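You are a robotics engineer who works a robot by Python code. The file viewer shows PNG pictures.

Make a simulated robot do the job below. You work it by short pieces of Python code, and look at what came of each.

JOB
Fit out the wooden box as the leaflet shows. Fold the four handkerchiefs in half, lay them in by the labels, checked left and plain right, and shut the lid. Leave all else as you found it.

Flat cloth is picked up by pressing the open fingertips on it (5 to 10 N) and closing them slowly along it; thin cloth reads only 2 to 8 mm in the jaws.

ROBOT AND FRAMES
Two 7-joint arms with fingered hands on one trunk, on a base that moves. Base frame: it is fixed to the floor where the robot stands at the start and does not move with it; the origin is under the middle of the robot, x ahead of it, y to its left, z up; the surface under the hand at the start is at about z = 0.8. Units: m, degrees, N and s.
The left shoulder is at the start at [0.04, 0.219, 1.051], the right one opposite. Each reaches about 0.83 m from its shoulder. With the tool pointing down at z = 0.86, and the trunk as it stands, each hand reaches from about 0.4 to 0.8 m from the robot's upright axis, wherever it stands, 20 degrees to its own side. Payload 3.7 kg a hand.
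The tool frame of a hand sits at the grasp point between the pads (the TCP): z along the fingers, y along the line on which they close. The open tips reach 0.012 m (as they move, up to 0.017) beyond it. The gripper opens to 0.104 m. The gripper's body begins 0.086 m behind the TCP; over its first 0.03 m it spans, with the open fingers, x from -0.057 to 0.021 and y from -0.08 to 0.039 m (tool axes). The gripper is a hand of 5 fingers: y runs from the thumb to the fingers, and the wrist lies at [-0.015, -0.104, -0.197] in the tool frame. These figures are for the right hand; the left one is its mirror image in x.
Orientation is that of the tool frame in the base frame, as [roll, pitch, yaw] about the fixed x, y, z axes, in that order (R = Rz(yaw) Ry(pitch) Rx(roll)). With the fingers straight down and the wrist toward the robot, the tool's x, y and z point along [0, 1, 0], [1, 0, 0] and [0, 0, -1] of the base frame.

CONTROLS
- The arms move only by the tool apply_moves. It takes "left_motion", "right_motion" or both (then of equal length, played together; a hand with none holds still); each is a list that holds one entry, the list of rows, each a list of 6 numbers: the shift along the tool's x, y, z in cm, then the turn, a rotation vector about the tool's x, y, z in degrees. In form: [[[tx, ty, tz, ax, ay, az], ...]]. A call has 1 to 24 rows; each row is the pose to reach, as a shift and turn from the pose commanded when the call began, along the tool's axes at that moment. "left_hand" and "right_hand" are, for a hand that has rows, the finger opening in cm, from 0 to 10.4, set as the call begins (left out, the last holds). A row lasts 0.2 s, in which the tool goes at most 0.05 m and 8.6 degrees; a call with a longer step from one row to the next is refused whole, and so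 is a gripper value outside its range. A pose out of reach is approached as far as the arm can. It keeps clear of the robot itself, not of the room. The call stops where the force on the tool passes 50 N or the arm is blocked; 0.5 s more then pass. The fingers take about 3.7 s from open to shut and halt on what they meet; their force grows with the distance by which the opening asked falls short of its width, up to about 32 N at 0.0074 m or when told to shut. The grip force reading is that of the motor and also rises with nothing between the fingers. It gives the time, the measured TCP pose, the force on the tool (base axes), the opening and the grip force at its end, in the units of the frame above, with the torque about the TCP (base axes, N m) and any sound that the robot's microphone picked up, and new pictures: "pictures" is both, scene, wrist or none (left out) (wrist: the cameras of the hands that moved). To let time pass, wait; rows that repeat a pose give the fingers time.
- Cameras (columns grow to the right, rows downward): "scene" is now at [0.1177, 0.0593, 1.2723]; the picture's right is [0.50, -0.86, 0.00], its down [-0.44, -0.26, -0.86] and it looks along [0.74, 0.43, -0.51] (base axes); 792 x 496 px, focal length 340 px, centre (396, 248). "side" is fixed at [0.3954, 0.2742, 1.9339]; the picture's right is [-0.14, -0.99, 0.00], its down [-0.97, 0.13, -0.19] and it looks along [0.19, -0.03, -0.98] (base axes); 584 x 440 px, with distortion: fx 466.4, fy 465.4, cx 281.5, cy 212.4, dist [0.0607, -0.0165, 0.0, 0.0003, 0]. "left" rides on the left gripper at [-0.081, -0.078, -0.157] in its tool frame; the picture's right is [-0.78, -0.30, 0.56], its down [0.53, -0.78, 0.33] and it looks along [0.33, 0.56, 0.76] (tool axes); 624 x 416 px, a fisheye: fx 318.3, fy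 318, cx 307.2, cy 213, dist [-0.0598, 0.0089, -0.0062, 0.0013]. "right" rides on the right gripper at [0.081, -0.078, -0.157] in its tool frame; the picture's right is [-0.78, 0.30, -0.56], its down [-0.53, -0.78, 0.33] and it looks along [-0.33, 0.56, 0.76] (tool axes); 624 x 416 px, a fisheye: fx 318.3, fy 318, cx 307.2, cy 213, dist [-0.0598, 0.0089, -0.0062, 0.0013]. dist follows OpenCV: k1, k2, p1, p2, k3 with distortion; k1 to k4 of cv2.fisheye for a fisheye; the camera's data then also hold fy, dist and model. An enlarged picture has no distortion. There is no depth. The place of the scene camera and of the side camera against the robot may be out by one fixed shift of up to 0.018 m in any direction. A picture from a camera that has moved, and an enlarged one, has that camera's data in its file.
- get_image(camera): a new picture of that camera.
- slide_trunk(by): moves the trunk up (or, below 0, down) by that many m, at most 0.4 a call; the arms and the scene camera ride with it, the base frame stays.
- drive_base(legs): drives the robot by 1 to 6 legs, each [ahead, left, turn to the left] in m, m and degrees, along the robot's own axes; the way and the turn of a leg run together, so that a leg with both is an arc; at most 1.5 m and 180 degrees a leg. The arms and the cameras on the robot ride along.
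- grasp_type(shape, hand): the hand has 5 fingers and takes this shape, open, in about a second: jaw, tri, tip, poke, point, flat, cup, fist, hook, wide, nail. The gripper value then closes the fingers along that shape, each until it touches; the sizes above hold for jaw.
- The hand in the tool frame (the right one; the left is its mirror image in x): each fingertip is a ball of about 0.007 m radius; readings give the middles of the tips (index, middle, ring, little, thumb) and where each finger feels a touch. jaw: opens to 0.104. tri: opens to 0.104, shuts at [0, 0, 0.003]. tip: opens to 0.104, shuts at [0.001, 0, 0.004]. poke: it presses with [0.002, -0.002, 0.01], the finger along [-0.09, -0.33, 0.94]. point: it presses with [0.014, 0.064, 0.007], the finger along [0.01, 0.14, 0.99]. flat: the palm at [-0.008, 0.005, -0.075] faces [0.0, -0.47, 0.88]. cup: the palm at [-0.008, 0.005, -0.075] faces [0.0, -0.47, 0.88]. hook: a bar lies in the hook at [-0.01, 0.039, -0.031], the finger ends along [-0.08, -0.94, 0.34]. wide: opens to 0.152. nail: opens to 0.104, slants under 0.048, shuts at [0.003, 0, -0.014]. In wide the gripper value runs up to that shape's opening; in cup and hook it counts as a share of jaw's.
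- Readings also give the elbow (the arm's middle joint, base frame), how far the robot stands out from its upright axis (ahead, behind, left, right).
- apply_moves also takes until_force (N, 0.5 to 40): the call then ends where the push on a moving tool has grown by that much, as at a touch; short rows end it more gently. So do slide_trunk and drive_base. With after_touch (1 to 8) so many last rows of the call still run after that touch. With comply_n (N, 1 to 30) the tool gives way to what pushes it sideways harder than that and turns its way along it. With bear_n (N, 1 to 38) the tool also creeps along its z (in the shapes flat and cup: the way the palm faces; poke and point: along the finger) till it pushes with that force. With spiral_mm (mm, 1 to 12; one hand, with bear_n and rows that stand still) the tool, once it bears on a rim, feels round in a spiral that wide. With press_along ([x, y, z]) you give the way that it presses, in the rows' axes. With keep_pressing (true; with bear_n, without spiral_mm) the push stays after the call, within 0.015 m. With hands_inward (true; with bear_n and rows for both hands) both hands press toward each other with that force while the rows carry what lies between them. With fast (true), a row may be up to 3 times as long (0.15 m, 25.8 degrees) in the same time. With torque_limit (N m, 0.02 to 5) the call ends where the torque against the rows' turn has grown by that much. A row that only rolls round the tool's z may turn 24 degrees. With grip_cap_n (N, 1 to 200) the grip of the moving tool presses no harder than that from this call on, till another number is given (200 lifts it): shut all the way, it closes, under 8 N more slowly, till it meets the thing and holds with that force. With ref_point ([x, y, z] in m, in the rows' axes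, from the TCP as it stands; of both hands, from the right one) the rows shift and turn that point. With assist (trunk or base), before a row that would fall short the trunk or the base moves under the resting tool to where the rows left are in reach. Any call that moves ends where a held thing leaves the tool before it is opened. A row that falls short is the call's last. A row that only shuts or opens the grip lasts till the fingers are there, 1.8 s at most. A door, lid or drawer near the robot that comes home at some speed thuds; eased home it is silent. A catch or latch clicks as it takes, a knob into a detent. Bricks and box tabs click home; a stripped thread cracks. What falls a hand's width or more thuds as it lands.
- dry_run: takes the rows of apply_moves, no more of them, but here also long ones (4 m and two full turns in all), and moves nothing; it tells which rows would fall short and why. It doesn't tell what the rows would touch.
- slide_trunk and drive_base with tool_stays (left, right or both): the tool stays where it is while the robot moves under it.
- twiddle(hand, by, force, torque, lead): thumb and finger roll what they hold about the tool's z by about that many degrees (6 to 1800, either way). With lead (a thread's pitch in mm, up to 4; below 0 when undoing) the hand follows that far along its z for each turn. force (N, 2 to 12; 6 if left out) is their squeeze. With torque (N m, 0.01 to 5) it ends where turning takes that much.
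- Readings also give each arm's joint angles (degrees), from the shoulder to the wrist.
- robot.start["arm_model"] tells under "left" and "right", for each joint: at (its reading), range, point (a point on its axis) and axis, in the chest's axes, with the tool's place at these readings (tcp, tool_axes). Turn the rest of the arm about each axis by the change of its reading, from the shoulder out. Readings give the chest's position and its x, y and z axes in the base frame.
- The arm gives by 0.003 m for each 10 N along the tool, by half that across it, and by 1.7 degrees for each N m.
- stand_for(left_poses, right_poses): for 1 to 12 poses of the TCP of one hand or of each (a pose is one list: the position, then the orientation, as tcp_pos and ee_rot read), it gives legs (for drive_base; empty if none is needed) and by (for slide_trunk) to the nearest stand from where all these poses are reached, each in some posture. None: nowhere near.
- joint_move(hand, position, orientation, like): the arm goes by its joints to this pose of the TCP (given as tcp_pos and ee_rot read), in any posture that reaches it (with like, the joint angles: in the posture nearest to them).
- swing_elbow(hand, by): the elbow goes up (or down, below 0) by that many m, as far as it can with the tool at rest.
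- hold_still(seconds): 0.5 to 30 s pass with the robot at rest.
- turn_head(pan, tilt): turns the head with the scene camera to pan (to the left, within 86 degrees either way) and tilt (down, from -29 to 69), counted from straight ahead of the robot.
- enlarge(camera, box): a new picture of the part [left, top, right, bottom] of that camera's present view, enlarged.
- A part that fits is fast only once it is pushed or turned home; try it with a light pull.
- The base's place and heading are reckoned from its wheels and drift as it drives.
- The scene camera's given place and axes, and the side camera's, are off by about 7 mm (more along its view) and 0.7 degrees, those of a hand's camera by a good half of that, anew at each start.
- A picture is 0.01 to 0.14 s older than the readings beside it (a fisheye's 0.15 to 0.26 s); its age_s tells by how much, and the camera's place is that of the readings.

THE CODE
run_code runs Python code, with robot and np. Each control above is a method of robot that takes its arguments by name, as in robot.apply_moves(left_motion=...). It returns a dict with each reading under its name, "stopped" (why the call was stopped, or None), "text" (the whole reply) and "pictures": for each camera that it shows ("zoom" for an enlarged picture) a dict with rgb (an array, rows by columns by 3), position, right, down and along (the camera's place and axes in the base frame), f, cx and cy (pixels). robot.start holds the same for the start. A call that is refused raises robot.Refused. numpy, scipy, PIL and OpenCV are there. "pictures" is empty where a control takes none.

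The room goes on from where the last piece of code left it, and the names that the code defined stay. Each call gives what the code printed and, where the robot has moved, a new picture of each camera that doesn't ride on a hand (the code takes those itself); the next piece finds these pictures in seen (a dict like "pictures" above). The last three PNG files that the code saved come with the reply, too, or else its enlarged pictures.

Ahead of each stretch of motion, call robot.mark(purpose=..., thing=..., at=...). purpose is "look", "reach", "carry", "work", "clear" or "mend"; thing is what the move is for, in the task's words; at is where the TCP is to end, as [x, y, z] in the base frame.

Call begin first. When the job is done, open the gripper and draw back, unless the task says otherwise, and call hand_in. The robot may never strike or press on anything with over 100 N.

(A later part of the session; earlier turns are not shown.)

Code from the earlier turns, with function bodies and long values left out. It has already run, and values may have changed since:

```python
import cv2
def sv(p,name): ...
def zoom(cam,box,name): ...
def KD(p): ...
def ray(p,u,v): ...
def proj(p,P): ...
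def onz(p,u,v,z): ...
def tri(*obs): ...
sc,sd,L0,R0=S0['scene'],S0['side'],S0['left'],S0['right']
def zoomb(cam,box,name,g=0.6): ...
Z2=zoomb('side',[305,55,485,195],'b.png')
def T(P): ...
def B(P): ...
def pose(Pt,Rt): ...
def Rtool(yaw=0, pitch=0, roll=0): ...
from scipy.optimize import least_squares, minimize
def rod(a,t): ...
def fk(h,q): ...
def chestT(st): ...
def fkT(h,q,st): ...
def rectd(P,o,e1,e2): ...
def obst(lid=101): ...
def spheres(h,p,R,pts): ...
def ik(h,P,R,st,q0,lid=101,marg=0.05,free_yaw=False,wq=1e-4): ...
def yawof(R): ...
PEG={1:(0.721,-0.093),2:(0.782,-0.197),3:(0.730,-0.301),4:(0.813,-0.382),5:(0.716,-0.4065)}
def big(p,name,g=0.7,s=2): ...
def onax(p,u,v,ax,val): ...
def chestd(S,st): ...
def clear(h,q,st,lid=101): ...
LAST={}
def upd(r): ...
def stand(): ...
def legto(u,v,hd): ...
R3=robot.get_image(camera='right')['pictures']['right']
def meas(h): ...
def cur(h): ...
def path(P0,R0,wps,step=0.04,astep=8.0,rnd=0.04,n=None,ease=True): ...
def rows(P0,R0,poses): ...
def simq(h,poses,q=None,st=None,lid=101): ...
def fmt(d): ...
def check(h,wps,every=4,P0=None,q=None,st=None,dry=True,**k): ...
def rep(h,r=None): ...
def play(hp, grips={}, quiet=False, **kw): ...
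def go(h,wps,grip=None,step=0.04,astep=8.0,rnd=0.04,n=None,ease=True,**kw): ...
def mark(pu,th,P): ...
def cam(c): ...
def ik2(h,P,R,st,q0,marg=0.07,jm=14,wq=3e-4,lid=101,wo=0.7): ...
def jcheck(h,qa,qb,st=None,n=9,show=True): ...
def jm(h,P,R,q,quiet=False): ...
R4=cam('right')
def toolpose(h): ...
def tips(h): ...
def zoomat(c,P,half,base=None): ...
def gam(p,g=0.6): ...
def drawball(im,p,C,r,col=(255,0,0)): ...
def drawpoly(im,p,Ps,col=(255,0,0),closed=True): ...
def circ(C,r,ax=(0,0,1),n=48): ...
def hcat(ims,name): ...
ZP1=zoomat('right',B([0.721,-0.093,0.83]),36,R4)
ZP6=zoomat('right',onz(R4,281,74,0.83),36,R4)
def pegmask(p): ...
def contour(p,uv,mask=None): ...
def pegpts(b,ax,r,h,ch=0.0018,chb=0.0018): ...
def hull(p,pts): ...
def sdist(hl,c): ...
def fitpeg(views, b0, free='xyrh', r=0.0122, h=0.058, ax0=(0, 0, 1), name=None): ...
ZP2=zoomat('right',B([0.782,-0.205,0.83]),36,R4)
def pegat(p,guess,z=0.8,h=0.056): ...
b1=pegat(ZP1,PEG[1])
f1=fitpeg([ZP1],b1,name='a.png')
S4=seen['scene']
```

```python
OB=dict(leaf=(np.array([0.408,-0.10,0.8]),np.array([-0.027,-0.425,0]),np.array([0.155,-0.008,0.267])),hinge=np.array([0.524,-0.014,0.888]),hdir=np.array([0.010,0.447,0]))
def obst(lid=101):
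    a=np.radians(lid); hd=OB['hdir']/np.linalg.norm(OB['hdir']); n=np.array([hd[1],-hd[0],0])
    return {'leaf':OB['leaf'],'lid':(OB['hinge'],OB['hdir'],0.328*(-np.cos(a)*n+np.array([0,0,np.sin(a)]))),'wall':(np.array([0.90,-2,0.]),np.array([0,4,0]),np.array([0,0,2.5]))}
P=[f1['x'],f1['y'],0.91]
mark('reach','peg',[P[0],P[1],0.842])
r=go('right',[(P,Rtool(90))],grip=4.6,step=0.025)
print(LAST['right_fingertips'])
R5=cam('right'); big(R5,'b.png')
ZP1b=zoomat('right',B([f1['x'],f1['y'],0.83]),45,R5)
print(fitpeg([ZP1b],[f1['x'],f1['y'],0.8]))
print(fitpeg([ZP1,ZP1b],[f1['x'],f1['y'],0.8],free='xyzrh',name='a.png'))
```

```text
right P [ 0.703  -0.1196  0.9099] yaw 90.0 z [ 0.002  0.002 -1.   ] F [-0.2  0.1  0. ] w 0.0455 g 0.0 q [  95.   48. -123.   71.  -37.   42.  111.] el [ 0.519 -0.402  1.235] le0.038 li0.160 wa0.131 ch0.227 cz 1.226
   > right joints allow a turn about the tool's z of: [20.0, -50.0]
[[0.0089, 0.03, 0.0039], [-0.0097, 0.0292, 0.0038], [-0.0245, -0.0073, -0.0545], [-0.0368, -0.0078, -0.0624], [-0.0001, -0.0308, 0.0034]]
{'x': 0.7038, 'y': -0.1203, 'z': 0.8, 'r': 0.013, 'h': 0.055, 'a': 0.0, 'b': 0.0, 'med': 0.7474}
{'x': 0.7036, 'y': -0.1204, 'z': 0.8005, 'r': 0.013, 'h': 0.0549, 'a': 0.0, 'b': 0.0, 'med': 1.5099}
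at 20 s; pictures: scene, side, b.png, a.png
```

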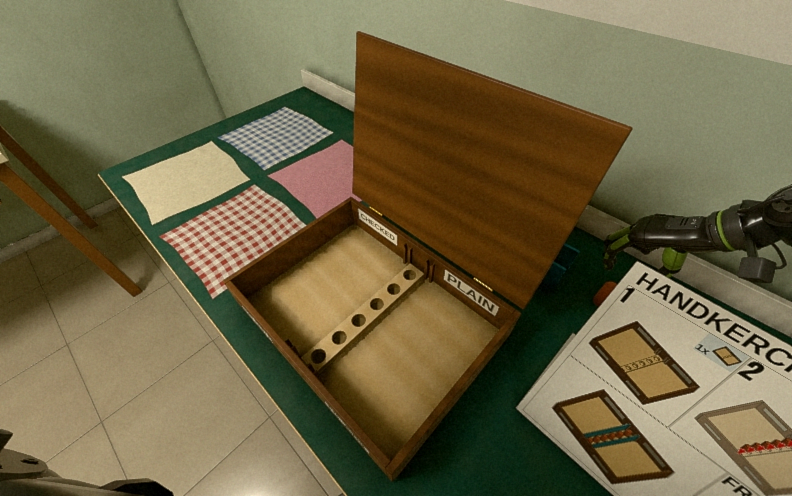

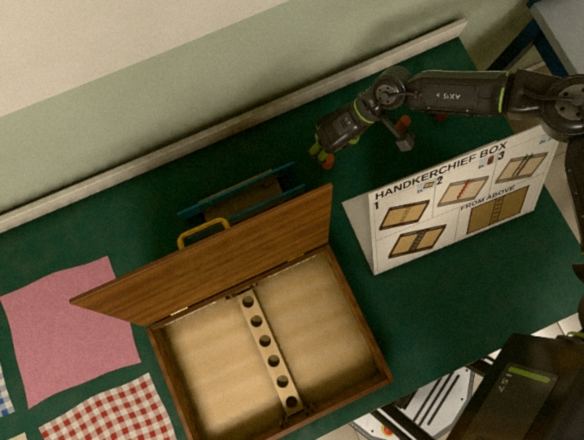

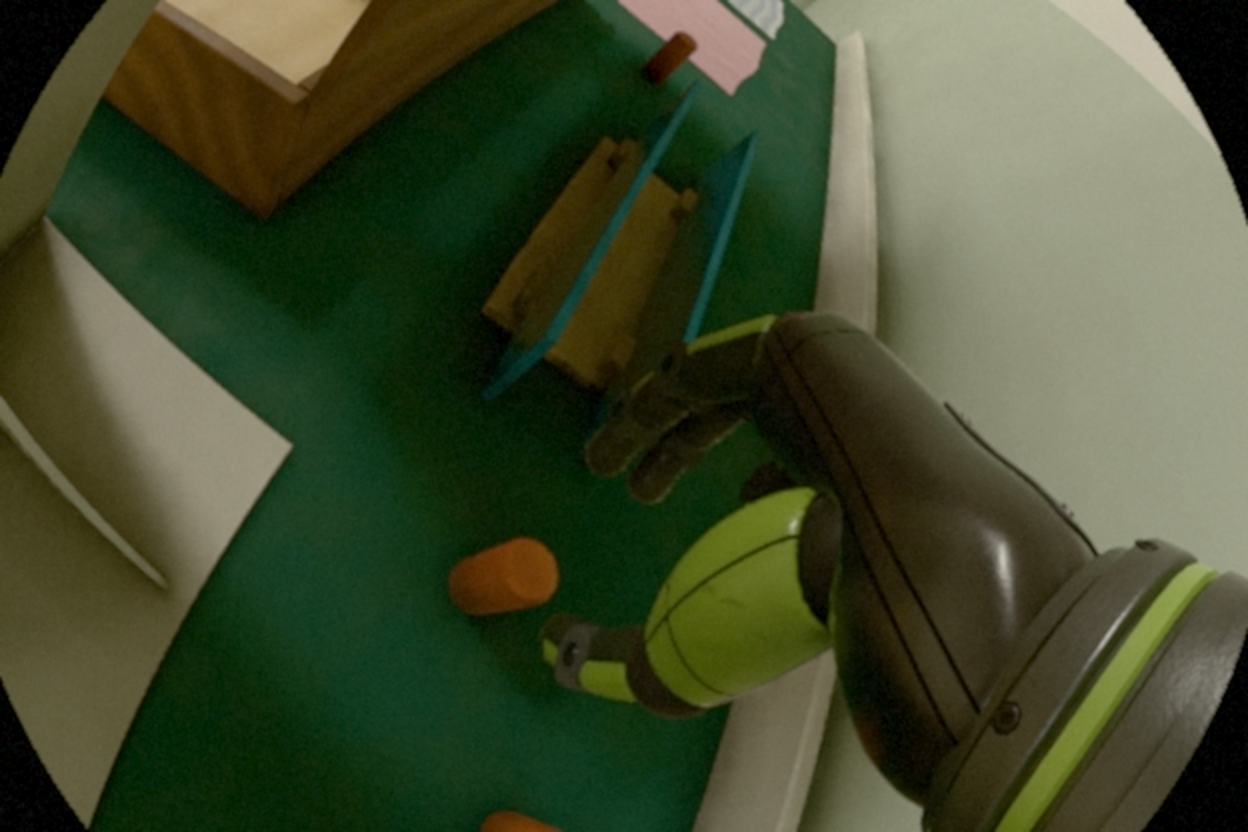

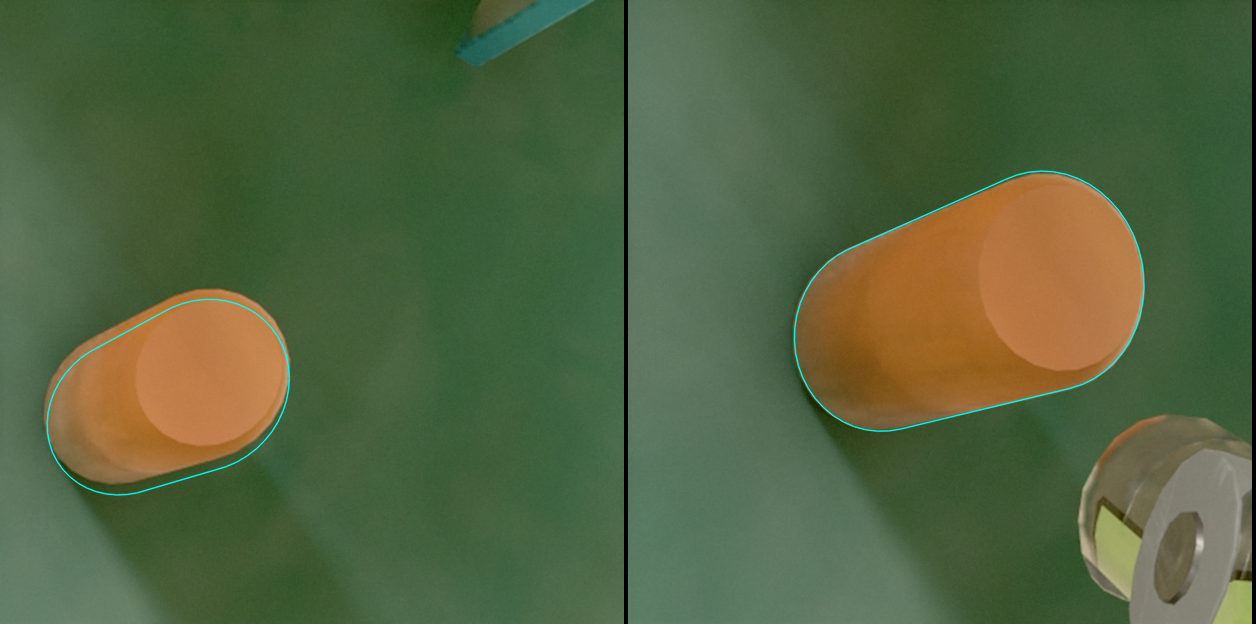

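```python
P=[0.7040,-0.1212,0.845]
r=go('right',[(P,Rtool(90))],step=0.02,grip=4.0)
def shut(h,g=0,cap=20,n=2,**kw):
    P,R=cur(h); return play({h:[(P,R)]*n},{h:g},grip_cap_n=cap,**kw)
r=shut('right',0,18,1); print(LAST['right_fingertips'],LAST['time_s'])
R6=cam('right'); Zg=zoomat('right',B([P[0],P[1],0.83]),55,R6); im=gam(Zg)
cv2.polylines(im,[(hull(Zg,pegpts(B([0.7038,-0.1205,0.8]),[0,0,1],0.0129,0.055))*16).round().astype(np.int32)],True,(0,255,255),1,cv2.LINE_AA,4); hcat([im],'a.png')
```

```text
right P [ 0.7036 -0.1212  0.8452] yaw 90.1 z [ 0.002  0.002 -1.   ] F [-0.2 -0.1  0.2] w 0.0395 g 0.0 q [  84.   45. -120.   64.  -34.   39.  104.] el [ 0.522 -0.387  1.194] le0.035 li0.173 wa0.131 ch0.222 cz 1.226
   > right joints allow a turn about the tool's z of: [30.0, -40.0]
right P [ 0.7036 -0.1215  0.8451] yaw 90.0 z [ 0.002  0.002 -1.   ] F [-0.2  0.1  0.2] w 0.0182 g 17.9 q [  84.   45. -120.   64.  -34.   39.  104.] el [ 0.522 -0.387  1.194] le0.035 li0.173 wa0.131 ch0.222 cz 1.226
   > left_mean force: [-0.26, 0.13, 0.36]
   > right_mean force: [-0.17, -0.02, 0.27]
   > right_touch: [[0.0061, 0.0114, 0.0038], [-0.0075, 0.0113, 0.004], -, -, [0.0004, -0.0122, 0.0031]]
   > right joints allow a turn about the tool's z of: [30.0, -40.0]
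[[0.0086, 0.0142, 0.0046], [-0.0098, 0.0168, 0.0038], [-0.0254, -0.0073, -0.0609], [-0.0362, -0.0083, -0.0657], [0.0007, -0.0166, 0.0017]] 22.8
at 23 s; pictures: scene, side, a.png
```

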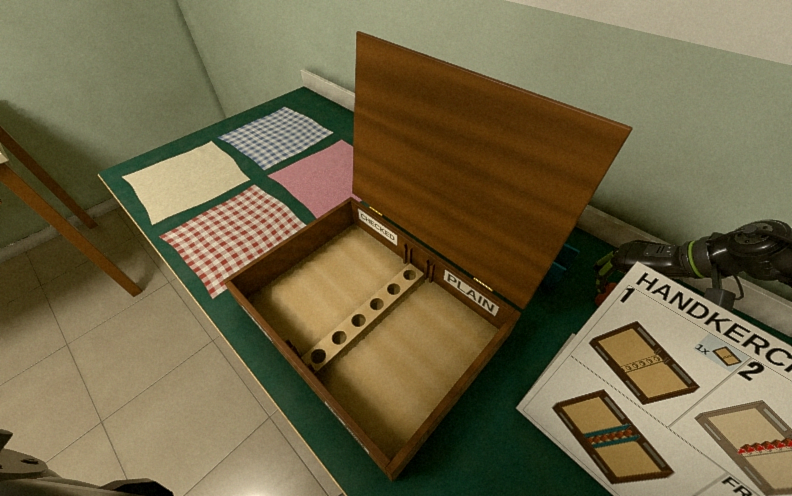

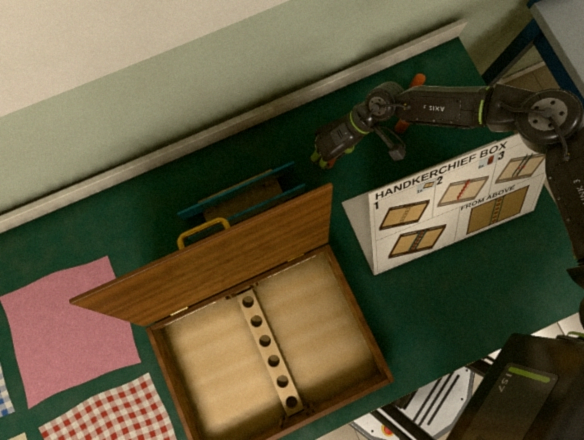

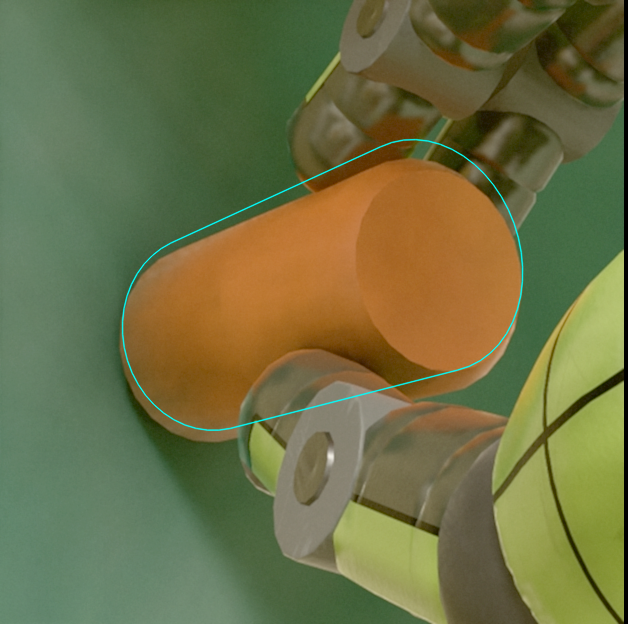

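```python
def spheres(h,p,R,pts):
    s=1 if h=='right' else -1
    S=[];r=[]
    for f in np.linspace(0,1,6): S.append(pts[1]*(1-f)+pts[3]*f); r.append(0.06)
    for f in np.linspace(0.1,1,9): S.append(pts[3]*(1-f)+pts[5]*f); r.append(0.05)
    for o,rr in (([-0.015,-0.07,-0.15],0.04),([-0.017,-0.03,-0.105],0.042),([-0.017,0.005,-0.07],0.04),([0.081,-0.078,-0.157],0.027),([0,-0.035,-0.05],0.02),([0,0.02,-0.02],0.02),([0,-0.02,-0.01],0.016))+EXTRA.get(h,()):
        S.append(p+R@(np.array(o)*[s,1,1])); r.append(rr)
    return np.array(S),np.array(r)
EXTRA={'right':(([0,0,0.035],0.016),)}
st=stand()
qa=check('right',[([0.704,-0.121,0.95],None),([0.70,-0.14,1.12],None),([0.60,-0.16,1.17],None)],every=3)
for yw in (70,90):
  for q0 in ([48,-11,-90,93,29,-68,33],[80,0,-115,93,40,-55,60]):
    qb,e,c,el=ik2('right',[0.247,0.214,0.93],Rtool(yw),st,np.array(q0,float)); print(yw,qb.round(0),round(e,4),fmt(c),el.round(2))
jcheck('right',qa,qb)
```

```text
2 [ 0.704 -0.122  0.946] [ 100.   49. -124.   73.  -39.   44.  115.] e0.000 le0.048 li0.157 wa0.131 ch0.229 [ 0.52 -0.41  1.25]
5 [ 0.701 -0.133  1.061] [ 116.   52. -126.   77.  -41.   56.  123.] e0.000 le0.119 li0.143 wa0.134 ch0.229 [ 0.5  -0.43  1.3 ]
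8 [ 0.65  -0.15   1.145] [ 131.   58. -127.   89.  -44.   62.  135.] e0.000 le0.083 li0.112 wa0.186 ch0.236 [ 0.47 -0.47  1.34]
10 [ 0.6  -0.16  1.17] [ 140.   63. -129.  100.  -48.   64.  143.] e0.000 le0.063 li0.106 wa0.235 ch0.244 [ 0.44 -0.5   1.34]
min le0.039 li0.106 wa0.131 ch0.224
every row is in reach
70 [ 55. -12. -84.  99.  25. -88.  58.] 0.0 le0.072 li0.120 wa0.438 ch0.082 [ 0.4  -0.11  1.05]
70 [ 74. -12. -97.  99.  39. -77.  75.] 0.0 le0.086 li0.094 wa0.403 ch0.089 [ 0.44 -0.09  1.14]
90 [ 47. -10. -75.  98.  30. -81.  28.] 0.0 le0.066 li0.137 wa0.451 ch0.066 [ 0.39 -0.13  1.02]
90 [  83.   -9. -103.   98.   50.  -57.   59.] 0.0 le0.097 li0.089 wa0.382 ch0.085 [ 0.46 -0.1   1.18]
   [ 0.6  -0.16  1.17] z [ 0.  0. -1.] yaw 90 le0.063 li0.106 wa0.235 ch0.244
   [ 0.581 -0.06   1.176] z [ 0.01  0.2  -0.98] yaw 99 le0.078 li0.010 wa0.241 ch0.227
   [0.554 0.034 1.175] z [-0.01  0.37 -0.93] yaw 104 le0.147 li-0.003 wa0.256 ch0.210
   [0.525 0.116 1.164] z [-0.03  0.5  -0.86] yaw 104 le0.170 li0.007 wa0.284 ch0.196
   [0.492 0.183 1.138] z [-0.02  0.57 -0.82] yaw 100 le0.149 li0.018 wa0.320 ch0.183
   [0.454 0.231 1.095] z [ 0.    0.55 -0.83] yaw 93 le0.139 li0.053 wa0.319 ch0.171
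   [0.402 0.255 1.037] z [ 0.02  0.45 -0.89] yaw 88 le0.133 li0.081 wa0.328 ch0.159
   [0.333 0.25  0.977] z [ 0.01  0.26 -0.97] yaw 86 le0.110 li0.096 wa0.350 ch0.143
   [0.247 0.214 0.93 ] z [-0.  0. -1.] yaw 90 le0.097 li0.089 wa0.382 ch0.085
min le0.063 li-0.003 wa0.235 ch0.085
at 23 s; pictures: scene, side
```

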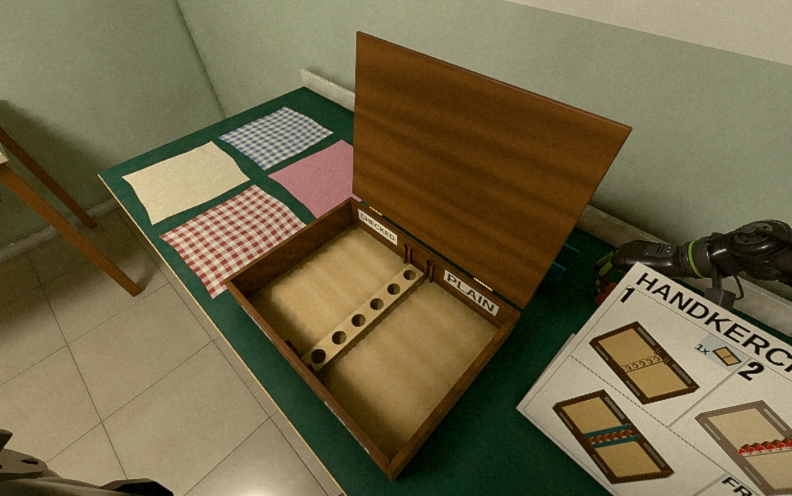

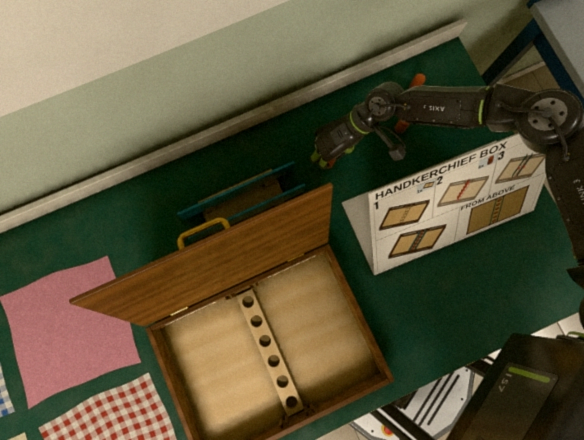

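```python
W=[([0.704,-0.121,0.95],None),([0.695,-0.135,1.11],None),([0.60,-0.15,1.165],None),([0.46,-0.13,1.15],Rtool(90))]
qa=check('right',W,every=30,step=0.045)
HB=[0.247,0.214,0.91]
qb,e,c,el=ik2('right',HB,Rtool(85),st,np.array([70,-5,-100,95,40,-60,55.])); print(qb.round(0),round(e,4),fmt(c),el.round(2))
jcheck('right',qa,qb,show=False)
mark('carry','peg',[0.247,0.214,0.855])
r=go('right',W,step=0.045)
jcheck('right',np.array(LAST['right_joint angles']),qb,show=False)
```

```text
12 [ 0.46 -0.13  1.15] [ 152.   66. -133.  131.  -58.   52.  170.] e0.000 le0.096 li0.115 wa0.375 ch0.118 [ 0.42 -0.52  1.34]
min le0.039 li0.086 wa0.131 ch0.118
every row is in reach
[ 72.  -9. -98.  98.  41. -65.  58.] 0.0 le0.070 li0.093 wa0.391 ch0.088 [ 0.45 -0.11  1.13]
min le0.070 li0.076 wa0.315 ch0.088
right P [ 0.4603 -0.1297  1.1506] yaw 89.9 z [ 0.002  0.002 -1.   ] F [ 0.2 -0.1 -0.1] w 0.0175 g 18.2 q [ 147.   68. -126.  130.  -60.   55.  172.] el [ 0.422 -0.525  1.329] le0.095 li0.116 wa0.375 ch0.119 cz 1.225
   > right_touch: [[0.006, 0.0106, 0.0042], [-0.0071, 0.012, 0.0046], -, -, [0.0002, -0.0116, 0.0026]]
   > right joints allow a turn about the tool's z of: [0.0, -350.0]
min le0.070 li0.077 wa0.314 ch0.088
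at 26 s; pictures: scene, side
```

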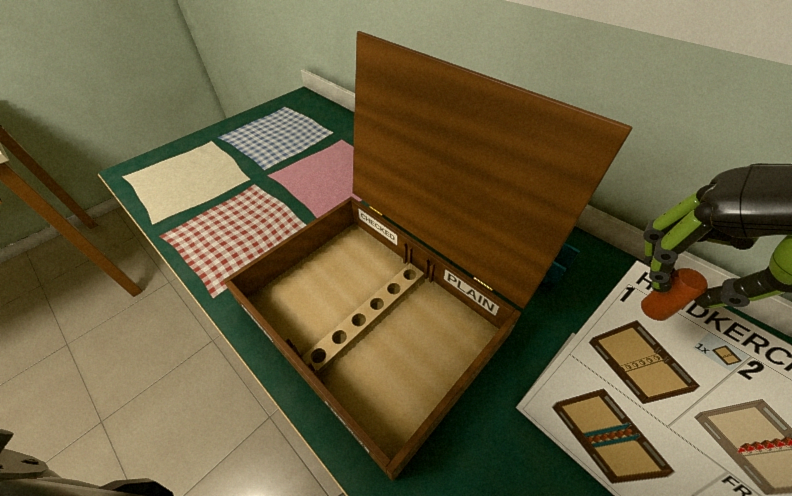

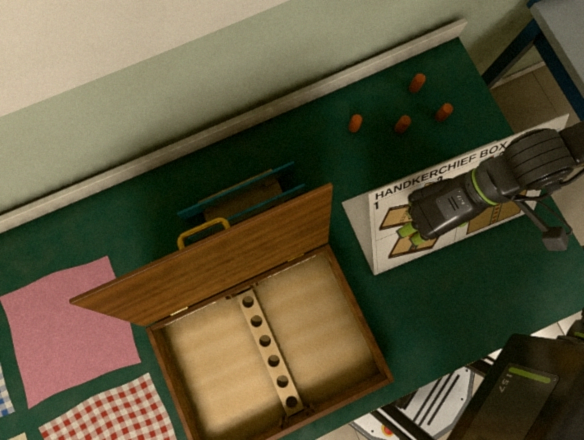

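```python
PR,PH=0.0130,0.055
def inhand(h,b=(-0.0005,0.0005,0.046),ax=(0,0,-1),free='xyzab',name='a.png',half=55,extra=[]):
    Pm,Rm=meas(h); base=cam(h)
    z=zoomat(h,B(Pm+Rm@(np.array(b)+np.array(ax)*PH/2)),half,base)
    f=fitpeg([z]+extra,Pm+Rm@np.array(b),free=free,r=PR,h=PH,ax0=Rm@np.array(ax,float),name=name)
    bb=Rm.T@(np.array([f['x'],f['y'],f['z']])-Pm); a=Rm.T@np.array([f['a'],f['b'],1]); a/=np.linalg.norm(a)
    print('in hand: bottom',bb.round(4),'axis',a.round(3),'at pads',(bb+a*(0.0035-bb[2])/a[2]).round(4),'med',f['med']); return bb,a
bb,aa=inhand('right')
Pm,Rm=meas('right'); zs=zoomat('scene',B(Pm+Rm@[0,0,0.02]),50)
print(fitpeg([zs],Pm+Rm@bb,free='xyab',r=PR,h=PH,name='b.png'))
```

```text
in hand: bottom [ 0.0451 -0.0031  0.0036] axis [-0.831 -0.169 -0.529] at pads [ 0.0449 -0.0032  0.0035] med 28.4702
{'x': 0.4315, 'y': -0.122, 'z': 1.1469, 'r': 0.013, 'h': 0.055, 'a': 6.3067, 'b': -1.9831, 'med': 10.5121}
at 26 s; pictures: a.png, b.png
```

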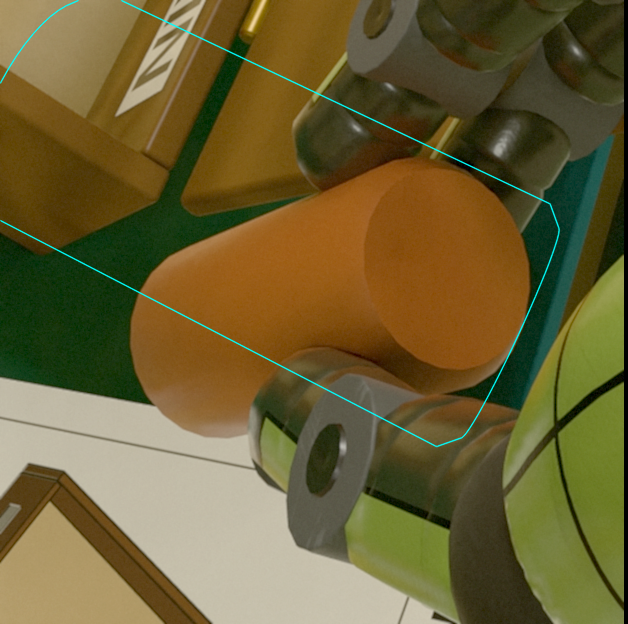

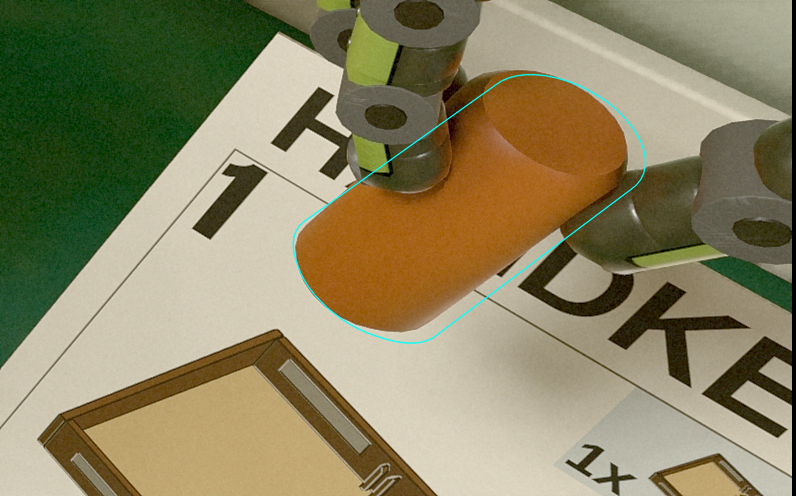

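```python
def feat(p):
    a=cv2.GaussianBlur(p['rgb'].astype(np.float32),(0,0),1.0); return np.log((a[...,0]+3)/(a[...,1]+3))
zh=zoomat('right',B(Pm+Rm@[0,0,0.02]),55); F=feat(zh)
print([round(float(F[y,x]),2) for x,y in ((200,320),(450,260),(200,420),(400,350),(260,120),(80,200),(30,60),(350,140),(300,370))])
def pegpts(b,ax,r,h,ch=0.002,ca=0.004):
    ax=np.array(ax,float);ax/=np.linalg.norm(ax); b=np.array(b)
    return np.vstack([circ(b,r-ch,ax),circ(b+ax*ca,r,ax),circ(b+ax*(h-ca),r,ax),circ(b+ax*h,r-ch,ax)])
from scipy.ndimage import map_coordinates
def edgepts(p,hl,rng=25,thr=0.12):
    F=feat(p); e=np.roll(hl,-1,0)-hl; L=np.linalg.norm(e,axis=1); s=np.r_[0,np.cumsum(L)]; out=[]
    for t in np.linspace(0,s[-1],160,endpoint=False):
        i=np.searchsorted(s,t,'right')-1; P=hl[i]+e[i]*(t-s[i])/L[i]; n=np.array([e[i][1],-e[i][0]])/L[i]
        if n@(P-hl.mean(0))<0: n=-n
        k=np.arange(-rng,rng+0.1,0.5); Q=P+k[:,None]*n; v=map_coordinates(F,[Q[:,1],Q[:,0]],order=1,mode='nearest')
        g=v[:-8]-v[8:]; g[v[:-8]<0.33]=0; j=np.argmax(g)
        if g[j]>thr: out.append(Q[j+4]-0.5*n)
    return np.array(out)
def fitpeg2(ps,b0,ax0=(0,0,1),free='xy',r=None,h=None,name=None):
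    r=r or PR;h=h or PH; b=np.array(b0,float); ax=np.array(ax0,float)
    for rng in (30,12,6):
        V=[(p,edgepts(p,hull(p,pegpts(B(b),B(ax),r,h)),rng)) for p in ps]
        f=fitpeg(V,b,free=free,r=r,h=h,ax0=ax/np.linalg.norm(ax),name=name if rng==6 else None)
        b=np.array([f['x'],f['y'],f['z']]);ax=np.array([f['a'],f['b'],1]);r=f['r'];h=f['h']
    return f
print(fitpeg2([ZP1b],[0.7038,-0.1203,0.8],free='xyrh'),fitpeg2([ZP1],[0.7027,-0.1189,0.8],free='xyrh'),fitpeg2([ZP6],[0.6478,0.3552,0.8],free='xyrh'))
def inhand(h,b=(-0.0005,-0.001,0.046),ax=(0,0,-1),free='xyab',name='a.png',half=55):
    Pm,Rm=meas(h)
    z=zoomat(h,B(Pm+Rm@(np.array(b)+np.array(ax)*PH/2)),half)
    f=fitpeg2([z],Pm+Rm@np.array(b),Rm@np.array(ax,float),free=free,name=name)
    bb=Rm.T@(np.array([f['x'],f['y'],f['z']])-Pm); a=Rm.T@np.array([f['a'],f['b'],1]); a/=np.linalg.norm(a)
    print('in hand: bottom',bb.round(4),'axis',a.round(3),'at pads',(bb+a*(0.0035-bb[2])/a[2]).round(4),'med',f['med']); return bb,a
PR=0.0128
bb,aa=inhand('right',free='xyzab'); bb,aa=inhand('right')
print(fitpeg2([zs],fitpeg([zs],Pm+Rm@bb,free='xy',r=PR,h=PH).values().__iter__().__next__()*np.array([1,0,0])+np.array([0,fitpeg([zs],Pm+Rm@bb,free='xy',r=PR,h=PH)['y'],(Pm+Rm@bb)[2]]),free='xyzab',name='b.png'),Pm+Rm@bb)
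```

```text
[0.75, 0.86, 0.37, 0.75, 0.51, 0.54, 0.21, 0.14, 0.21]
{'x': 0.7031, 'y': -0.121, 'z': 0.8, 'r': 0.013, 'h': 0.0587, 'a': 0.0, 'b': 0.0, 'med': 0.8121} {'x': 0.7022, 'y': -0.1195, 'z': 0.8, 'r': 0.0131, 'h': 0.0604, 'a': 0.0, 'b': 0.0, 'med': 0.628} {'x': 0.6478, 'y': 0.3549, 'z': 0.8, 'r': 0.0129, 'h': 0.058, 'a': 0.0, 'b': 0.0, 'med': 0.6542}
in hand: bottom [ 0.0032 -0.0044  0.0391] axis [-0.008 -0.006 -1.   ] at pads [ 0.0029 -0.0046  0.0035] med 0.5177
in hand: bottom [ 0.0013 -0.002   0.046 ] axis [-0.053  0.039 -0.998] at pads [-0.001  -0.0004  0.0035] med 0.9421
{'x': 0.4623, 'y': -0.1288, 'z': 1.1161, 'r': 0.0128, 'h': 0.055, 'a': 0.0622, 'b': -0.0481, 'med': 0.6586} [ 0.4591 -0.1317  1.1046]
at 26 s; pictures: a.png, b.png
```

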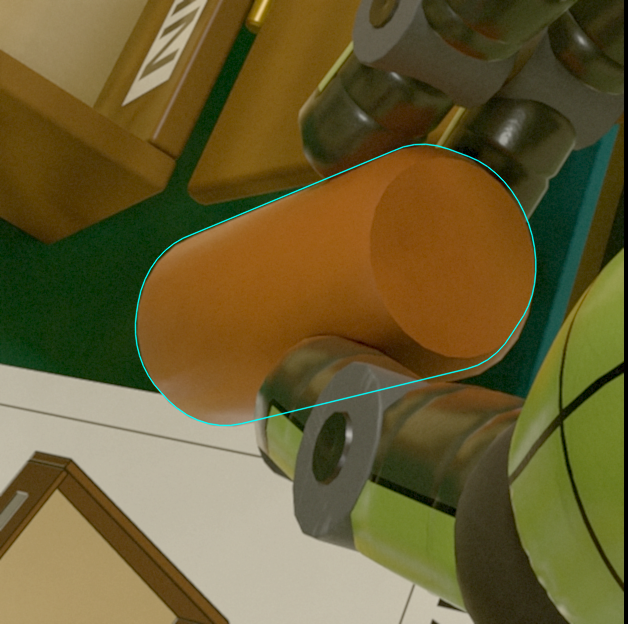

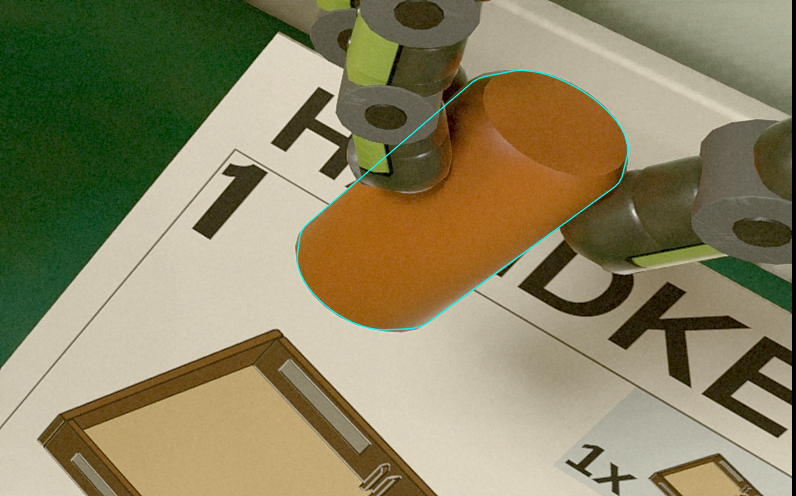

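```python
PR,PH=0.013,0.058
def pegpts(b,ax,r,h,ch=0.002,ca=0.0032):
    ax=np.array(ax,float);ax/=np.linalg.norm(ax); b=np.array(b)
    return np.vstack([circ(b,r-ch,ax),circ(b+ax*ca,r,ax),circ(b+ax*(h-ca),r,ax),circ(b+ax*h,r-ch,ax)])
print(fitpeg2([Zg],[0.704,-0.122,0.8],free='xyab'))
bb,aa=inhand('right',b=(0,-0.001,0.045))
HB=[0.252,0.205,0.945]
qb,e,c,el=ik2('right',HB,Rtool(85),st,qb); jcheck('right',np.array(LAST['right_joint angles']),qb,show=False)
r=jm('right',HB,Rtool(85),qb)
R7=cam('right'); big(R7,'a.png')
ZH=zoomat('right',B([0.29,0.214,0.82]),75,R7); hcat([gam(ZH,0.7)],'b.png')
```

```text
{'x': 0.704, 'y': -0.1222, 'z': 0.8, 'r': 0.013, 'h': 0.058, 'a': -0.0207, 'b': -0.0307, 'med': 0.5671}
in hand: bottom [ 0.0005 -0.0015  0.045 ] axis [ 0.013 -0.031 -0.999] at pads [ 0.001  -0.0028  0.0035] med 0.6423
min le0.072 li0.090 wa0.315 ch0.083
Traceback (most recent call last):
  File "code31", line 9, in <module>
    r=jm('right',HB,Rtool(85),qb)
  File "code20", line 3, in jm
    ps=pose(P,R); r=upd(robot.joint_move(hand=h,position=[float(x) for x in ps[:3]],orientation=[float(x) for x in ps[3:]],like=[float(x) for x in q]))
                        ~~~~~~~~~~~~~~~~^^^^^^^^^^^^^^^^^^^^^^^^^^^^^^^^^^^^^^^^^^^^^^^^^^^^^^^^^^^^^^^^^^^^^^^^^^^^^^^^^^^^^^^^^^^^^^^^^^^^^^^^^^^^^^
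Refused: it found no way there; nothing moved
at 26 s; pictures: scene, side, a.png
```

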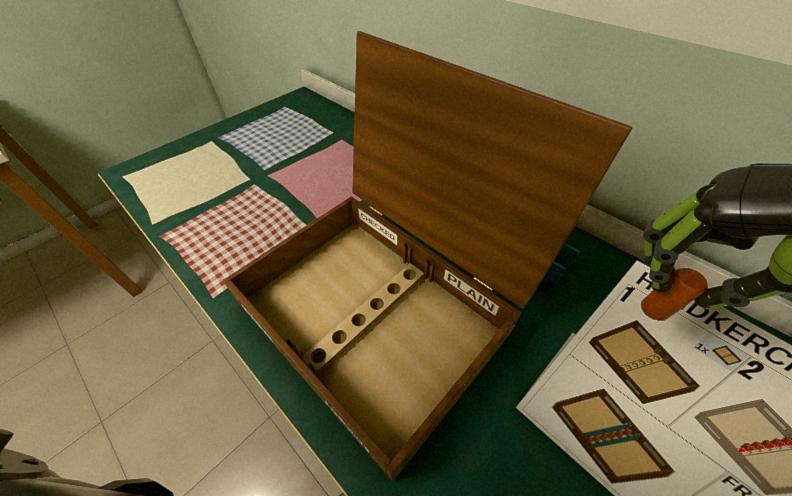

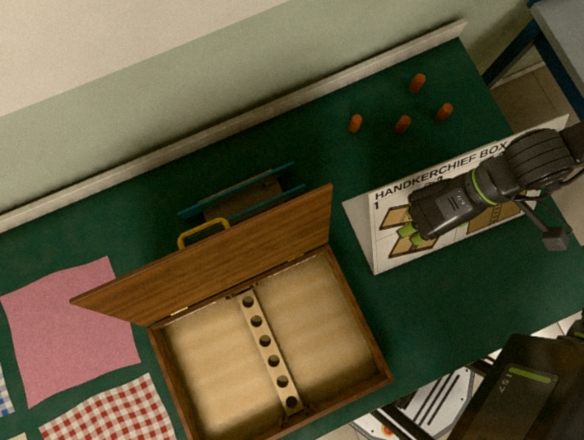

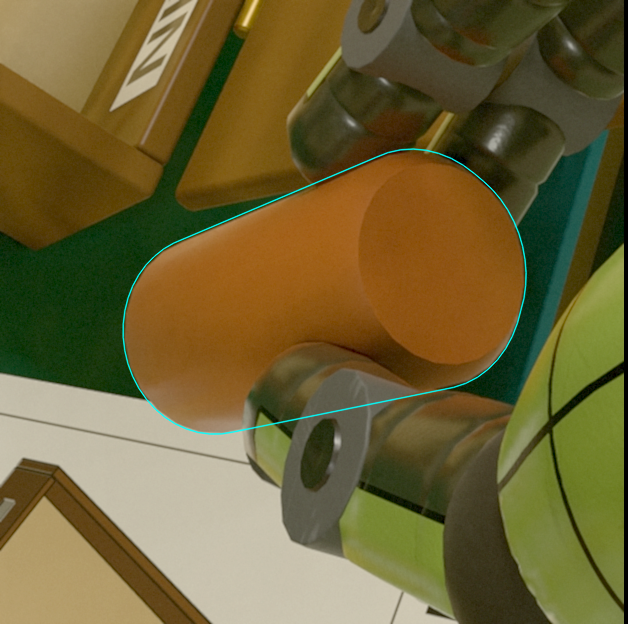

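```python
qa=np.array(LAST['right_joint angles'])
jcheck('right',qa,qb)
def jway(h,qs,n=6,st=None):
    st=st or stand(); out=[]
    for a,b in zip(qs[:-1],qs[1:]):
        for f in np.linspace(0,1,n+1)[1:]:
            p,R,_=fkT(h,a*(1-f)+b*f,st); out.append((p,R))
    return out
for tilt in (15,25):
    W=[([0.44,0.0,1.11],Rtool(92,tilt)),([0.36,0.13,1.04],Rtool(88,tilt)),(HB,Rtool(85))]
    check('right',W,every=2,step=0.04,astep=7)
```

```text
[ 0.461 -0.132  1.151] z [ 0.  0. -1.] yaw 90 le0.095 li0.116 wa0.375 ch0.119
   [ 0.434 -0.056  1.162] z [-0.08  0.18 -0.98] yaw 101 le0.139 li0.100 wa0.366 ch0.125
   [0.413 0.021 1.172] z [-0.16  0.36 -0.92] yaw 105 le0.187 li0.101 wa0.360 ch0.139
   [0.401 0.095 1.174] z [-0.19  0.52 -0.83] yaw 104 le0.182 li0.099 wa0.336 ch0.156
   [0.395 0.161 1.16 ] z [-0.16  0.62 -0.77] yaw 98 le0.167 li0.090 wa0.320 ch0.166
   [0.388 0.211 1.123] z [-0.08  0.63 -0.78] yaw 89 le0.151 li0.099 wa0.315 ch0.168
   [0.367 0.239 1.064] z [-0.01  0.52 -0.85] yaw 82 le0.118 li0.103 wa0.323 ch0.155
   [0.322 0.237 0.998] z [ 0.01  0.31 -0.95] yaw 80 le0.082 li0.102 wa0.345 ch0.124
   [0.251 0.204 0.944] z [ 0.  0. -1.] yaw 85 le0.072 li0.091 wa0.382 ch0.083
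min le0.072 li0.090 wa0.315 ch0.083
1 [ 0.451 -0.071  1.132] [ 150.   55. -139.  132.  -57.   31.  171.] e0.000 le0.103 li0.089 wa0.382 ch0.117 [ 0.43 -0.48  1.38]
3 [ 0.436 -0.     1.108] [ 147.   37. -146.  131.  -53.    4.  171.] e0.000 le0.140 li0.085 wa0.395 ch0.125 [ 0.44 -0.39  1.43]
5 [0.402 0.062 1.077] [ 143.   16. -146.  130.  -30.  -15.  160.] e0.001 le0.169 li0.114 wa0.412 ch0.121 [ 0.43 -0.28  1.46]
7 [0.364 0.12  1.043] [ 141.   -4. -143.  125.  -20.  -25.  165.] e0.000 le0.198 li0.146 wa0.449 ch0.086 [ 0.39 -0.18  1.46]
9 [0.315 0.161 1.001] [ 141.  -21. -140.  117.   -7.  -23.  167.] e0.000 le0.246 li0.187 wa0.505 ch0.056 [ 0.33 -0.11  1.44]
11 [0.264 0.197 0.955] [ 123.  -22. -128.  105.   47.  -27.  107.] e0.000 le0.279 li0.211 wa0.464 ch0.079 [ 0.38 -0.07  1.37]
12 [0.252 0.205 0.945] [ 117.  -22. -125.  102.   55.  -31.   97.] e0.000 le0.270 li0.187 wa0.453 ch0.084 [ 0.39 -0.07  1.35]
min le0.097 li0.081 wa0.378 ch0.056
every row is in reach
1 [ 0.451 -0.073  1.132] [ 148.   61. -138.  133.  -61.   30.  171.] e0.000 le0.104 li0.092 wa0.381 ch0.114 [ 0.43 -0.5   1.36]
3 [ 0.437 -0.003  1.109] [ 144.   44. -146.  135.  -50.   -3.  160.] e0.018 le0.139 li0.090 wa0.389 ch0.115 [ 0.45 -0.42  1.41]
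5 [0.403 0.059 1.078] [ 136.   24. -146.  134.  -32.  -24.  150.] e0.000 le0.150 li0.111 wa0.377 ch0.112 [ 0.46 -0.31  1.43]
7 [0.365 0.118 1.044] [ 133.    3. -143.  129.  -21.  -37.  154.] e0.000 le0.176 li0.145 wa0.405 ch0.103 [ 0.44 -0.2   1.43]
9 [0.316 0.16  1.001] [ 135.  -16. -139.  121.   -5.  -33.  158.] e0.000 le0.232 li0.186 wa0.471 ch0.069 [ 0.37 -0.11  1.43]
11 [0.264 0.197 0.955] [ 123.  -22. -128.  106.   43.  -27.  111.] e0.000 le0.278 li0.211 wa0.464 ch0.078 [ 0.38 -0.07  1.37]
12 [0.252 0.205 0.945] [ 117.  -22. -125.  102.   55.  -31.   96.] e0.000 le0.269 li0.187 wa0.453 ch0.084 [ 0.39 -0.07  1.35]
min le0.097 li0.083 wa0.376 ch0.062
every row is in reach
at 26 s; pictures: scene, side
```

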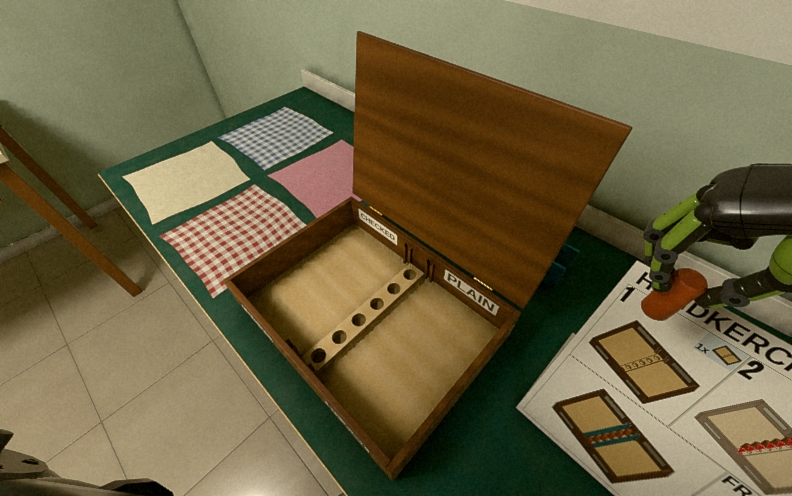

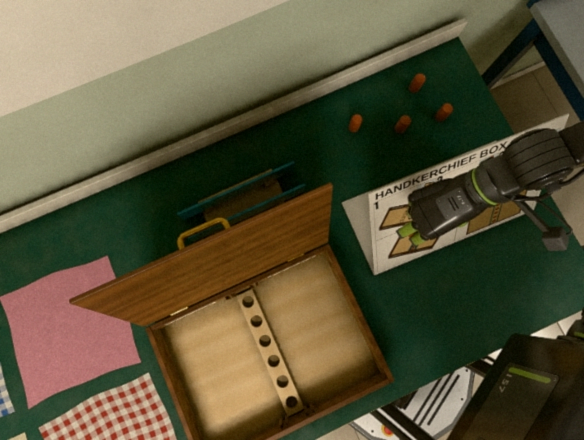

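```python
W=jway('right',[qa,qb],6); W[-1]=(HB,Rtool(85))
check('right',W,every=3,step=0.04,astep=7.5,rnd=0.02)
```

```text
2 [ 0.43  -0.039  1.164] [ 125.   60. -108.  126.  -53.   41.  163.] e0.000 le0.152 li0.100 wa0.367 ch0.126 [ 0.47 -0.47  1.32]
5 [0.405 0.071 1.174] [ 113.   46. -104.  121.  -53.   19.  159.] e0.000 le0.187 li0.103 wa0.330 ch0.150 [ 0.51 -0.4   1.31]
8 [0.392 0.178 1.145] [ 125.   19. -129.  115.  -48.  -21.  169.] e0.000 le0.173 li0.099 wa0.354 ch0.151 [ 0.49 -0.27  1.39]
11 [0.36  0.233 1.059] [ 131.  -11. -139.  110.  -17.  -36.  167.] e0.000 le0.221 li0.152 wa0.442 ch0.082 [ 0.4  -0.13  1.42]
14 [0.291 0.221 0.978] [ 127.  -22. -132.  105.   24.  -26.  133.] e0.000 le0.275 li0.207 wa0.472 ch0.072 [ 0.37 -0.08  1.39]
16 [0.252 0.205 0.945] [ 117.  -22. -125.  102.   55.  -31.   97.] e0.000 le0.269 li0.187 wa0.453 ch0.084 [ 0.39 -0.07  1.35]
min le0.105 li0.091 wa0.327 ch0.067
every row is in reach
at 26 s; pictures: scene, side
```

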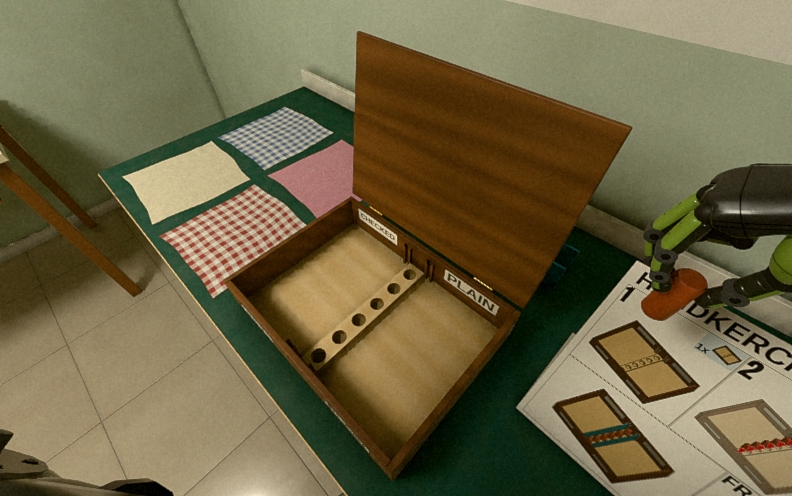

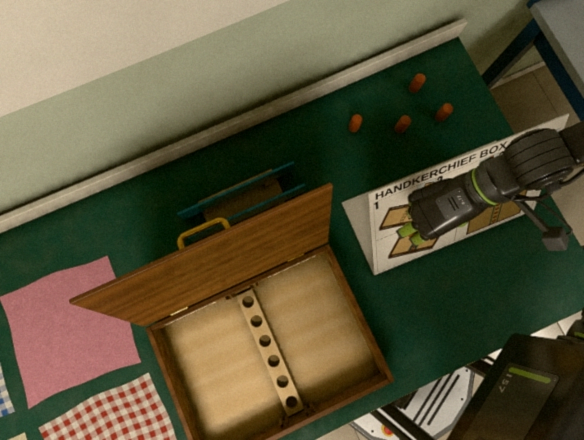

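```python
W=[([0.43,0.0,1.125],Rtool(92,24)),([0.36,0.14,1.06],Rtool(88,24)),(HB,Rtool(85))]
check('right',W,every=30,step=0.04,astep=7)
r=go('right',W,step=0.04,astep=7)
R7=cam('right'); big(R7,'a.png')
ZH=zoomat('right',B([0.29,0.214,0.82]),75,R7); hcat([gam(ZH,0.7)],'b.png')
```

```text
12 [0.252 0.205 0.945] [ 117.  -22. -125.  102.   55.  -31.   97.] e0.000 le0.270 li0.187 wa0.453 ch0.084 [ 0.39 -0.07  1.35]
min le0.100 li0.092 wa0.379 ch0.061
every row is in reach
right P [0.252  0.2054 0.9454] yaw 84.9 z [-0.004 -0.001 -1.   ] F [ 0.1 -0.1  0. ] w 0.0168 g 17.9 q [ 113.  -19. -122.  103.   55.  -36.   92.] el [ 0.407 -0.074  1.331] le0.249 li0.164 wa0.433 ch0.082 cz 1.227
   > right_touch: [[0.0054, 0.0106, 0.0046], [-0.0073, 0.0129, 0.004], -, -, [-0.0008, -0.013, 0.003]]
   > right joints allow a turn about the tool's z of: [10.0, -20.0]
at 30 s; pictures: scene, side, a.png, b.png
```

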